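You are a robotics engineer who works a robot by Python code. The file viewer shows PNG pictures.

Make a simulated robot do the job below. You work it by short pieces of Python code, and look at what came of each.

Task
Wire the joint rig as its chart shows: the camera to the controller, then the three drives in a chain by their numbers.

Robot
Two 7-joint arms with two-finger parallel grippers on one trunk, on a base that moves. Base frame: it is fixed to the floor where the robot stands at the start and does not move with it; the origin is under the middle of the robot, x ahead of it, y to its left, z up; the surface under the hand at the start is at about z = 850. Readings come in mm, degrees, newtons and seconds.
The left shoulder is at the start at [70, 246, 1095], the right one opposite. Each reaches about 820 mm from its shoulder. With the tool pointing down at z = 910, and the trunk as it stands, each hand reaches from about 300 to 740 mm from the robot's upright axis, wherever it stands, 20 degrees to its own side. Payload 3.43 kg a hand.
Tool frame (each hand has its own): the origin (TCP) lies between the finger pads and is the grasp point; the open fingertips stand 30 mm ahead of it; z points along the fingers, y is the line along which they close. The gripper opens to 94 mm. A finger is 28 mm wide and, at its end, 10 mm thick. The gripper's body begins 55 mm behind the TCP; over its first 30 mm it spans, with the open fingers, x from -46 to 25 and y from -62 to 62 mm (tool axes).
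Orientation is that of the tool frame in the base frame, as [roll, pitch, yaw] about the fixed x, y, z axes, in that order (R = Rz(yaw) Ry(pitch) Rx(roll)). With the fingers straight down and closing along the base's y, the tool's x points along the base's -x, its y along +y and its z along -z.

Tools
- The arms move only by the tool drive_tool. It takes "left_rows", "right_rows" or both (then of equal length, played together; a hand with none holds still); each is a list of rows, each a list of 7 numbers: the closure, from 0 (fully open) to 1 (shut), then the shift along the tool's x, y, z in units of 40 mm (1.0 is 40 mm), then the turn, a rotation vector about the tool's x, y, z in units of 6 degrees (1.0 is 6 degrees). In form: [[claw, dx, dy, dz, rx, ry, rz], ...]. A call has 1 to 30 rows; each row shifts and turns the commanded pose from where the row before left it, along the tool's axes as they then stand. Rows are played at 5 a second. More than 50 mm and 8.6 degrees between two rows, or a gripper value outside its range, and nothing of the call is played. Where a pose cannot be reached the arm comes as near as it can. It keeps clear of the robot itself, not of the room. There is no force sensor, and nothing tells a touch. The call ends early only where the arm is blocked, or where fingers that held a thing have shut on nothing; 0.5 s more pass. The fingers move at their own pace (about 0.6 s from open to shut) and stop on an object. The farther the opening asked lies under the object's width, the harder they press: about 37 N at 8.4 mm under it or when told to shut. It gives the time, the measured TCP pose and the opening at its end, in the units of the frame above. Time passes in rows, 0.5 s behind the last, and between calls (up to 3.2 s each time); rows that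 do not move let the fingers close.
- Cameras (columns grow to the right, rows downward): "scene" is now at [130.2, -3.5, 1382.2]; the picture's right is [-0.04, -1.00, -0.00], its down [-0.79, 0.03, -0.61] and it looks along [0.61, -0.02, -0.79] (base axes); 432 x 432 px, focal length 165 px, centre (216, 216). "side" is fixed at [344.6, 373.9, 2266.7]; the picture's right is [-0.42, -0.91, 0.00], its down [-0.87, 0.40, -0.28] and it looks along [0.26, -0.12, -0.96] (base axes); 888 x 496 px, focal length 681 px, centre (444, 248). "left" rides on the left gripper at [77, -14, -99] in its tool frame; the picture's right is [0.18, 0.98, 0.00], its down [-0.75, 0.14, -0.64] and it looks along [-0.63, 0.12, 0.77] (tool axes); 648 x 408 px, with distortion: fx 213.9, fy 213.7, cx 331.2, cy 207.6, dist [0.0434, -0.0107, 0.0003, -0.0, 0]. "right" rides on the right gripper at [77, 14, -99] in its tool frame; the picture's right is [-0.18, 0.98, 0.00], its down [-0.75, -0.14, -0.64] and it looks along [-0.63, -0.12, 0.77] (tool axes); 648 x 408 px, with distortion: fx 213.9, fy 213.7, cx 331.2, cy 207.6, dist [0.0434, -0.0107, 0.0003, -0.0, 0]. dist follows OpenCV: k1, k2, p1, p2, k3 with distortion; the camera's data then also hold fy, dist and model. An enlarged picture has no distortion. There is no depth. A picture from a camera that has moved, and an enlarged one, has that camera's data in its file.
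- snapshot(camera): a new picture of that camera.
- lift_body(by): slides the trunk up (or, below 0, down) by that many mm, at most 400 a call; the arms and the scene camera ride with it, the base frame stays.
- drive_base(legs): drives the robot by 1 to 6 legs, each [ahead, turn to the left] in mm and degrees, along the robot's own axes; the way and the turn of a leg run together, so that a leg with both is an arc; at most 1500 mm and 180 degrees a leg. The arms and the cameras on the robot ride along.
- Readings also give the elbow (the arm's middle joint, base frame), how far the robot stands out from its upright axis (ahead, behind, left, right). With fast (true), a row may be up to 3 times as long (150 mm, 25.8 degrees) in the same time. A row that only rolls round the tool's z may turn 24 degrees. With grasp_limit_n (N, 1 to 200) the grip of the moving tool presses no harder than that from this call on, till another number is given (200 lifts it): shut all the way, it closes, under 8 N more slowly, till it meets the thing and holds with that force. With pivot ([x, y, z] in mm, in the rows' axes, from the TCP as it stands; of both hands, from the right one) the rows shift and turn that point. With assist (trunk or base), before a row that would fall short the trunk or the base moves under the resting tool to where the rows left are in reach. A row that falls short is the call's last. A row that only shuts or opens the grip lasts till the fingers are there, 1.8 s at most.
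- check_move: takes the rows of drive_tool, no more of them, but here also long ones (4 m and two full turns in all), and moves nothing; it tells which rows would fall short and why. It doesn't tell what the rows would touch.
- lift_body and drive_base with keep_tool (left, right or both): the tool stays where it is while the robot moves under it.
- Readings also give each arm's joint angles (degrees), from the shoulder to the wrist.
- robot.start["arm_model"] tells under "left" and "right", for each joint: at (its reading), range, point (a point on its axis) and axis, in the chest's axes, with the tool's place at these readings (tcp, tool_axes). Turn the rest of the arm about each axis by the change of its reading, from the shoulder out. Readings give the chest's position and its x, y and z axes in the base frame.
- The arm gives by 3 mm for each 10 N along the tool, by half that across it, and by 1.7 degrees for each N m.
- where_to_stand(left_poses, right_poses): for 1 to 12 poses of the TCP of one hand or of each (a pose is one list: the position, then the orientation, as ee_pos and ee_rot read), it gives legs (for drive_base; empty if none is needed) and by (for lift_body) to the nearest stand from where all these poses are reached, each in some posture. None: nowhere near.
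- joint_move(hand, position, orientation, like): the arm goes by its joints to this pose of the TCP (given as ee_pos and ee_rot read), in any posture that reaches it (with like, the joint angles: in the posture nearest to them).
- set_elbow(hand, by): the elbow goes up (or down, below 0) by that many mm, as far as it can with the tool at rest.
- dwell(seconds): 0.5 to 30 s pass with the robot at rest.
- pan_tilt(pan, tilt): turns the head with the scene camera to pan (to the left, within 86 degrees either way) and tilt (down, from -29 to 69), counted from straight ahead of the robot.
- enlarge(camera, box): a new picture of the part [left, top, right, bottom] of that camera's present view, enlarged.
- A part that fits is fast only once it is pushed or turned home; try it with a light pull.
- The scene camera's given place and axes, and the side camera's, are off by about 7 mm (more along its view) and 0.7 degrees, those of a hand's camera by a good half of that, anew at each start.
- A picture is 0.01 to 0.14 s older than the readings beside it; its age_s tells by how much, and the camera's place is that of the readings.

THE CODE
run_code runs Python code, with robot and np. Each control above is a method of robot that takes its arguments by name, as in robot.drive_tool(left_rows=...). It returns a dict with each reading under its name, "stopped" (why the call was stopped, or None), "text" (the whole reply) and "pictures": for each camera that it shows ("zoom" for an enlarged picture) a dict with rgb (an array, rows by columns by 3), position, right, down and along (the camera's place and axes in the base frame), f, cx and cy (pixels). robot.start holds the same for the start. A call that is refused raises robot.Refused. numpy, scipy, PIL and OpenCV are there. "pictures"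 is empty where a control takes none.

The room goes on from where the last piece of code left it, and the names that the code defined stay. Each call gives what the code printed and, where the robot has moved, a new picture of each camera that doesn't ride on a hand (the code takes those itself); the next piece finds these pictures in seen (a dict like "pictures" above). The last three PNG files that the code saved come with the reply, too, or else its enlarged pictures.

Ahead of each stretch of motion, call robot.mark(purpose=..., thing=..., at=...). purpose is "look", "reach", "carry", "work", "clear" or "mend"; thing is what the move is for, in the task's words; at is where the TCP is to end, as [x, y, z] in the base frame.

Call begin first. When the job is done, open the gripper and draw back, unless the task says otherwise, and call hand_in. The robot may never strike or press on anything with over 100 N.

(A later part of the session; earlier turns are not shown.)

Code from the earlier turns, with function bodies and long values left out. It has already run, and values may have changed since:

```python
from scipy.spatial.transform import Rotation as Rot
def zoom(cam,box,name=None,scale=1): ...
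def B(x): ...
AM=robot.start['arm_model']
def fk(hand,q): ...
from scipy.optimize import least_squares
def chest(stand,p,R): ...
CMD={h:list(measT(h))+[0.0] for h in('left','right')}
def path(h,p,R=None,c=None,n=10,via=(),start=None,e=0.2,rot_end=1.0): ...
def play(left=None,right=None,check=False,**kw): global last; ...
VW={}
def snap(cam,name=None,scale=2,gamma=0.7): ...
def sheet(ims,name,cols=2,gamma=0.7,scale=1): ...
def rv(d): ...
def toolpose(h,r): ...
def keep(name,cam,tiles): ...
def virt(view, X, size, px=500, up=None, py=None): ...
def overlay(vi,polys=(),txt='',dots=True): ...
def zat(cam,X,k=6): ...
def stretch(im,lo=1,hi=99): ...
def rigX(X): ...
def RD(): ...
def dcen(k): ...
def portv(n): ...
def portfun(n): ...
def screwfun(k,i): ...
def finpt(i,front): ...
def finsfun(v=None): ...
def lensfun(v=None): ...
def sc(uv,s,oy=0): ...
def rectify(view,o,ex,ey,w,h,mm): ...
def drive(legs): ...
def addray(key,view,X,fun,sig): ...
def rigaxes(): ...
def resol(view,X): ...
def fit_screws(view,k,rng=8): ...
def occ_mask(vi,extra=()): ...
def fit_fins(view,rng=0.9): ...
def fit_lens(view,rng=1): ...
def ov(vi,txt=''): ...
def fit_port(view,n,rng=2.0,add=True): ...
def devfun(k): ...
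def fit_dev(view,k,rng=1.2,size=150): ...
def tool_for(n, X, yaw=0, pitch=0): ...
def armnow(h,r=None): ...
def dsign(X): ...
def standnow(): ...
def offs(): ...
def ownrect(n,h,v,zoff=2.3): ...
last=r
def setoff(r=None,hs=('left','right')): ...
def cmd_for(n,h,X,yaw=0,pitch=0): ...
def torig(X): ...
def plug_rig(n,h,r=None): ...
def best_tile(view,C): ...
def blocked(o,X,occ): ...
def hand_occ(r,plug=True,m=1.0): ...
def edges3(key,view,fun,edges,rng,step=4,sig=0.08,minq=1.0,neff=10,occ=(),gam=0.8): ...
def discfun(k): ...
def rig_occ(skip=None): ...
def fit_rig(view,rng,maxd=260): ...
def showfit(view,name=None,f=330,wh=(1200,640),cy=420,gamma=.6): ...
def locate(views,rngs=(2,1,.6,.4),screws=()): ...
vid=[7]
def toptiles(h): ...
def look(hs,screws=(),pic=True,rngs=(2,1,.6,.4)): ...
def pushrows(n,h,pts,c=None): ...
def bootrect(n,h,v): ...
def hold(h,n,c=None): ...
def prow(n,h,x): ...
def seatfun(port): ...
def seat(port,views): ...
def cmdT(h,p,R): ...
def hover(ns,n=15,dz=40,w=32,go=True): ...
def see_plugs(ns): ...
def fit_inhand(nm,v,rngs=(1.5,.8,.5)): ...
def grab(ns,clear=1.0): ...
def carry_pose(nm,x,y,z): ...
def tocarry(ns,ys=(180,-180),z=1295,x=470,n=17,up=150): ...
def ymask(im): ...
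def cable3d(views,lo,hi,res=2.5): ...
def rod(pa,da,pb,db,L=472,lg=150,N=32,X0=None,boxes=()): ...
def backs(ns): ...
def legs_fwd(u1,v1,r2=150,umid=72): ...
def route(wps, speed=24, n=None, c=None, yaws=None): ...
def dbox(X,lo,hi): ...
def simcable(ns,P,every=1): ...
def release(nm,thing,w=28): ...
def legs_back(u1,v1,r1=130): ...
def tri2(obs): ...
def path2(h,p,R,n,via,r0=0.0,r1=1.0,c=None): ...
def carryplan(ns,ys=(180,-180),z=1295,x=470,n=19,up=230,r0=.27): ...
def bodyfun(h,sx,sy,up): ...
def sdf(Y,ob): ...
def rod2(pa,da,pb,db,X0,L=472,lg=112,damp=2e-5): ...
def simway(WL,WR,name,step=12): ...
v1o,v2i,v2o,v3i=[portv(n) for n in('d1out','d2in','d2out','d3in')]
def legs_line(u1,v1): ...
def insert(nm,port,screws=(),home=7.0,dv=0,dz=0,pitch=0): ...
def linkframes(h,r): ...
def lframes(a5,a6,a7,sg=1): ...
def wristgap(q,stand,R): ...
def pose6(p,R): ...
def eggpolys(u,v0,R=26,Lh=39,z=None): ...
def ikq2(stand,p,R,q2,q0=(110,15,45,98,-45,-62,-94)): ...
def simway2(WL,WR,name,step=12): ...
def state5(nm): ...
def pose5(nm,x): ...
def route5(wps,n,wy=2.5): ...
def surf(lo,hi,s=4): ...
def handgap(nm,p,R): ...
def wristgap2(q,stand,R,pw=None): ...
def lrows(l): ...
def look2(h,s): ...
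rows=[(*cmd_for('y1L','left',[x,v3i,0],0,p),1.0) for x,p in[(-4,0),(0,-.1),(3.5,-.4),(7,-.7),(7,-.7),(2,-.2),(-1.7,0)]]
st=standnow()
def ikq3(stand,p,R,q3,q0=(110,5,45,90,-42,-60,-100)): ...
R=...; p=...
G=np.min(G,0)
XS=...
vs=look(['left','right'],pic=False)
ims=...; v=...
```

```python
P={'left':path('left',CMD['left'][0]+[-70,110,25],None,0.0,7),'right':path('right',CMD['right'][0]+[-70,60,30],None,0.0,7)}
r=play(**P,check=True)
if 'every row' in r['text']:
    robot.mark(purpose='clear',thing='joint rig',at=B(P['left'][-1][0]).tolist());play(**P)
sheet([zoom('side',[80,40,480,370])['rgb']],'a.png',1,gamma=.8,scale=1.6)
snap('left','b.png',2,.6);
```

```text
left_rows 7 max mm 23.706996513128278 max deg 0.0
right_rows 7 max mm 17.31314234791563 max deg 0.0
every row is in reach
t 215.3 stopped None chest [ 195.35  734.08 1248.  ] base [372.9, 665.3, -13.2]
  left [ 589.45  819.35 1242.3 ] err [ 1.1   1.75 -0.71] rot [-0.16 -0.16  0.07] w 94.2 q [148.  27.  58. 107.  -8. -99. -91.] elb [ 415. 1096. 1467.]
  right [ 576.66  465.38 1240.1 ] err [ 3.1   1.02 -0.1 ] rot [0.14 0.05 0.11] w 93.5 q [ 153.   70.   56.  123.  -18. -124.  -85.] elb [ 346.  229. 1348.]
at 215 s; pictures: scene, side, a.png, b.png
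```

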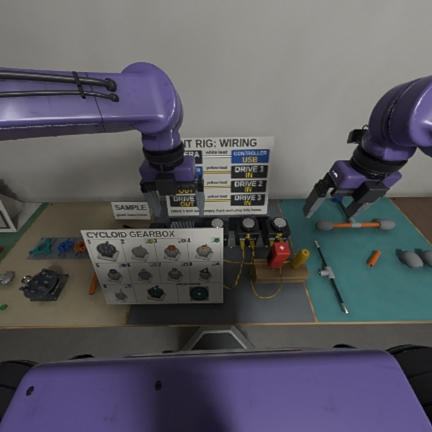

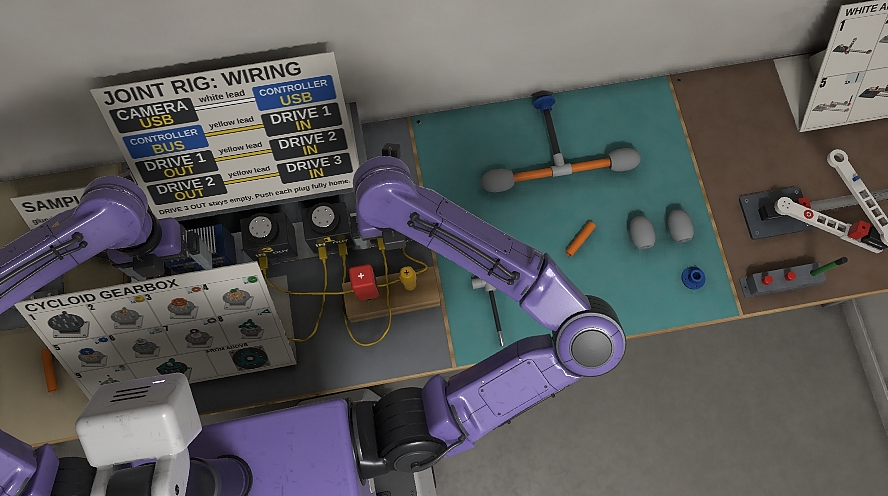

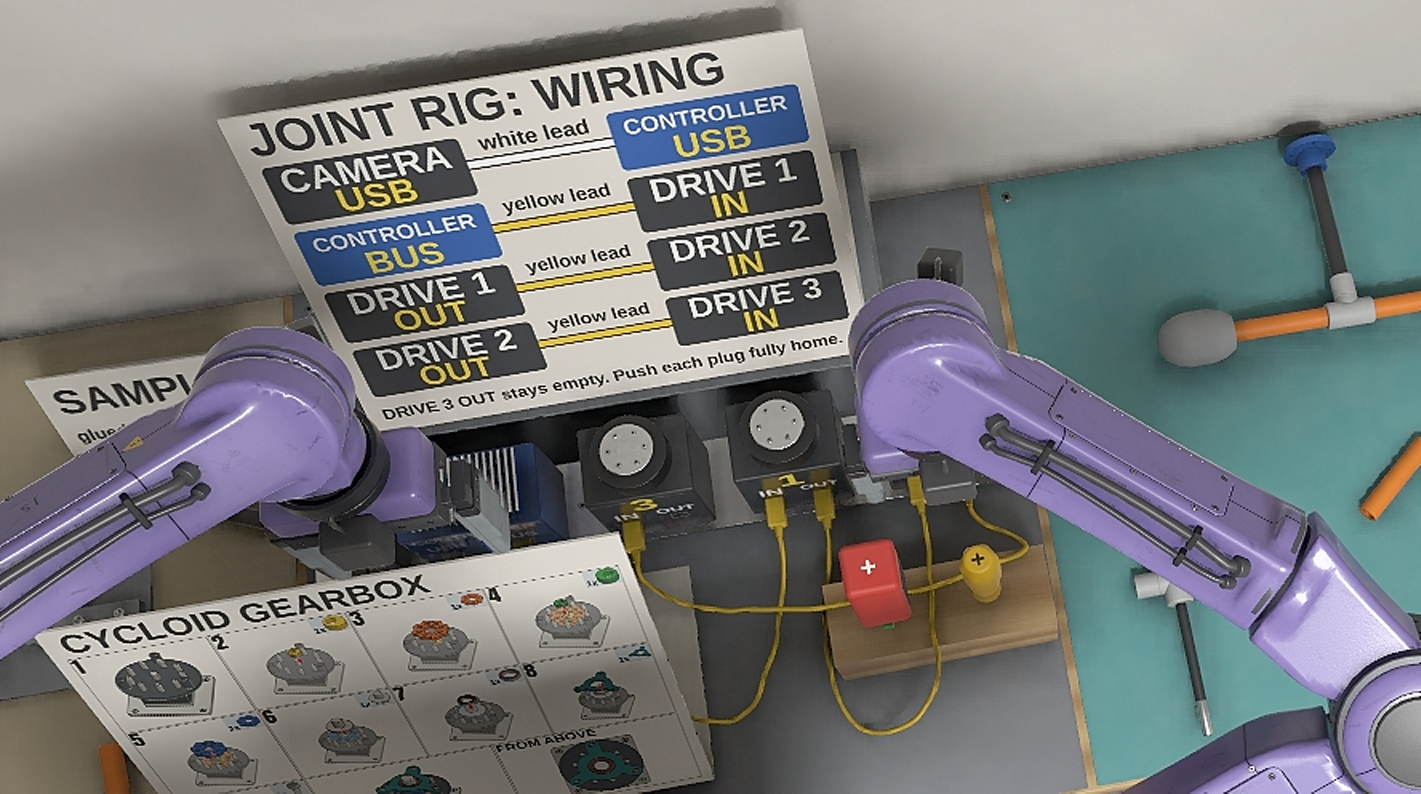

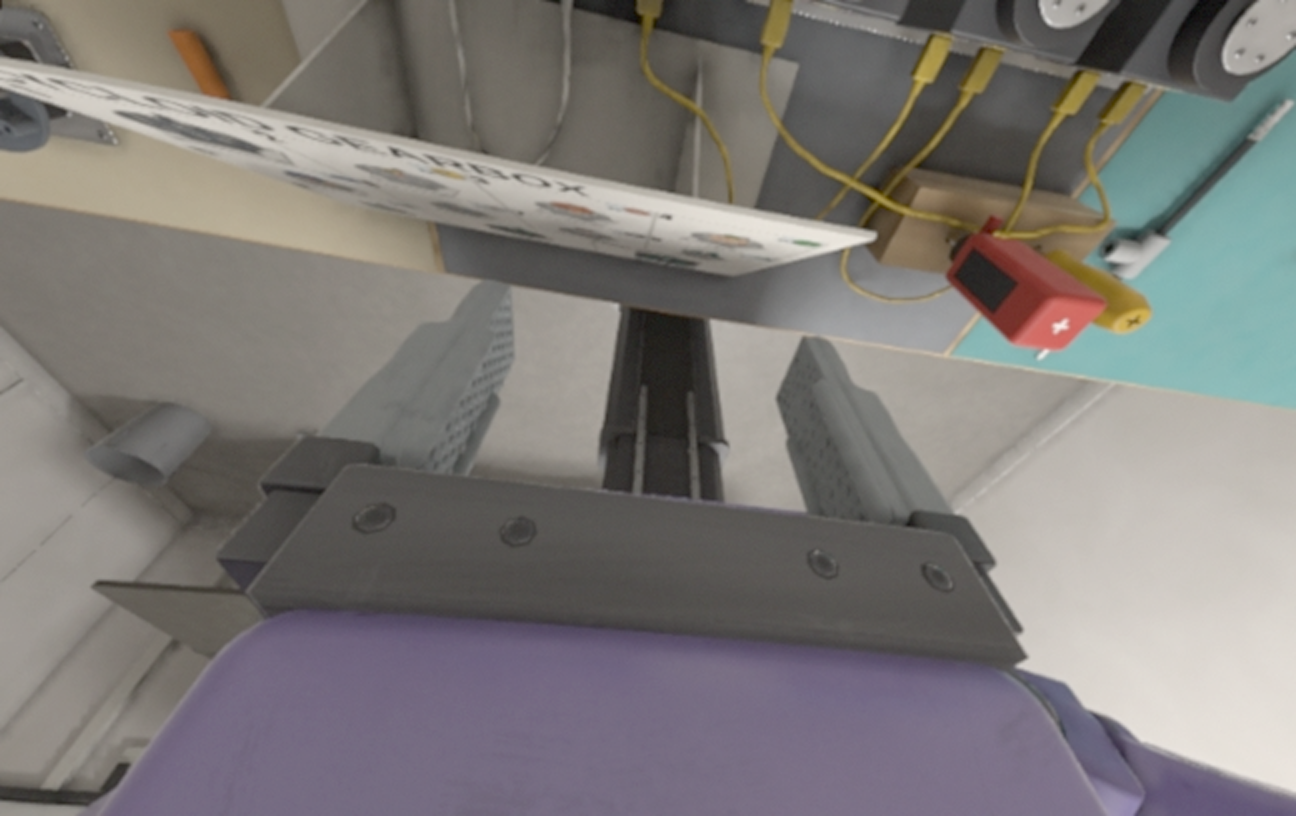

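Request:
hand_in()

```text
Handed in.
```

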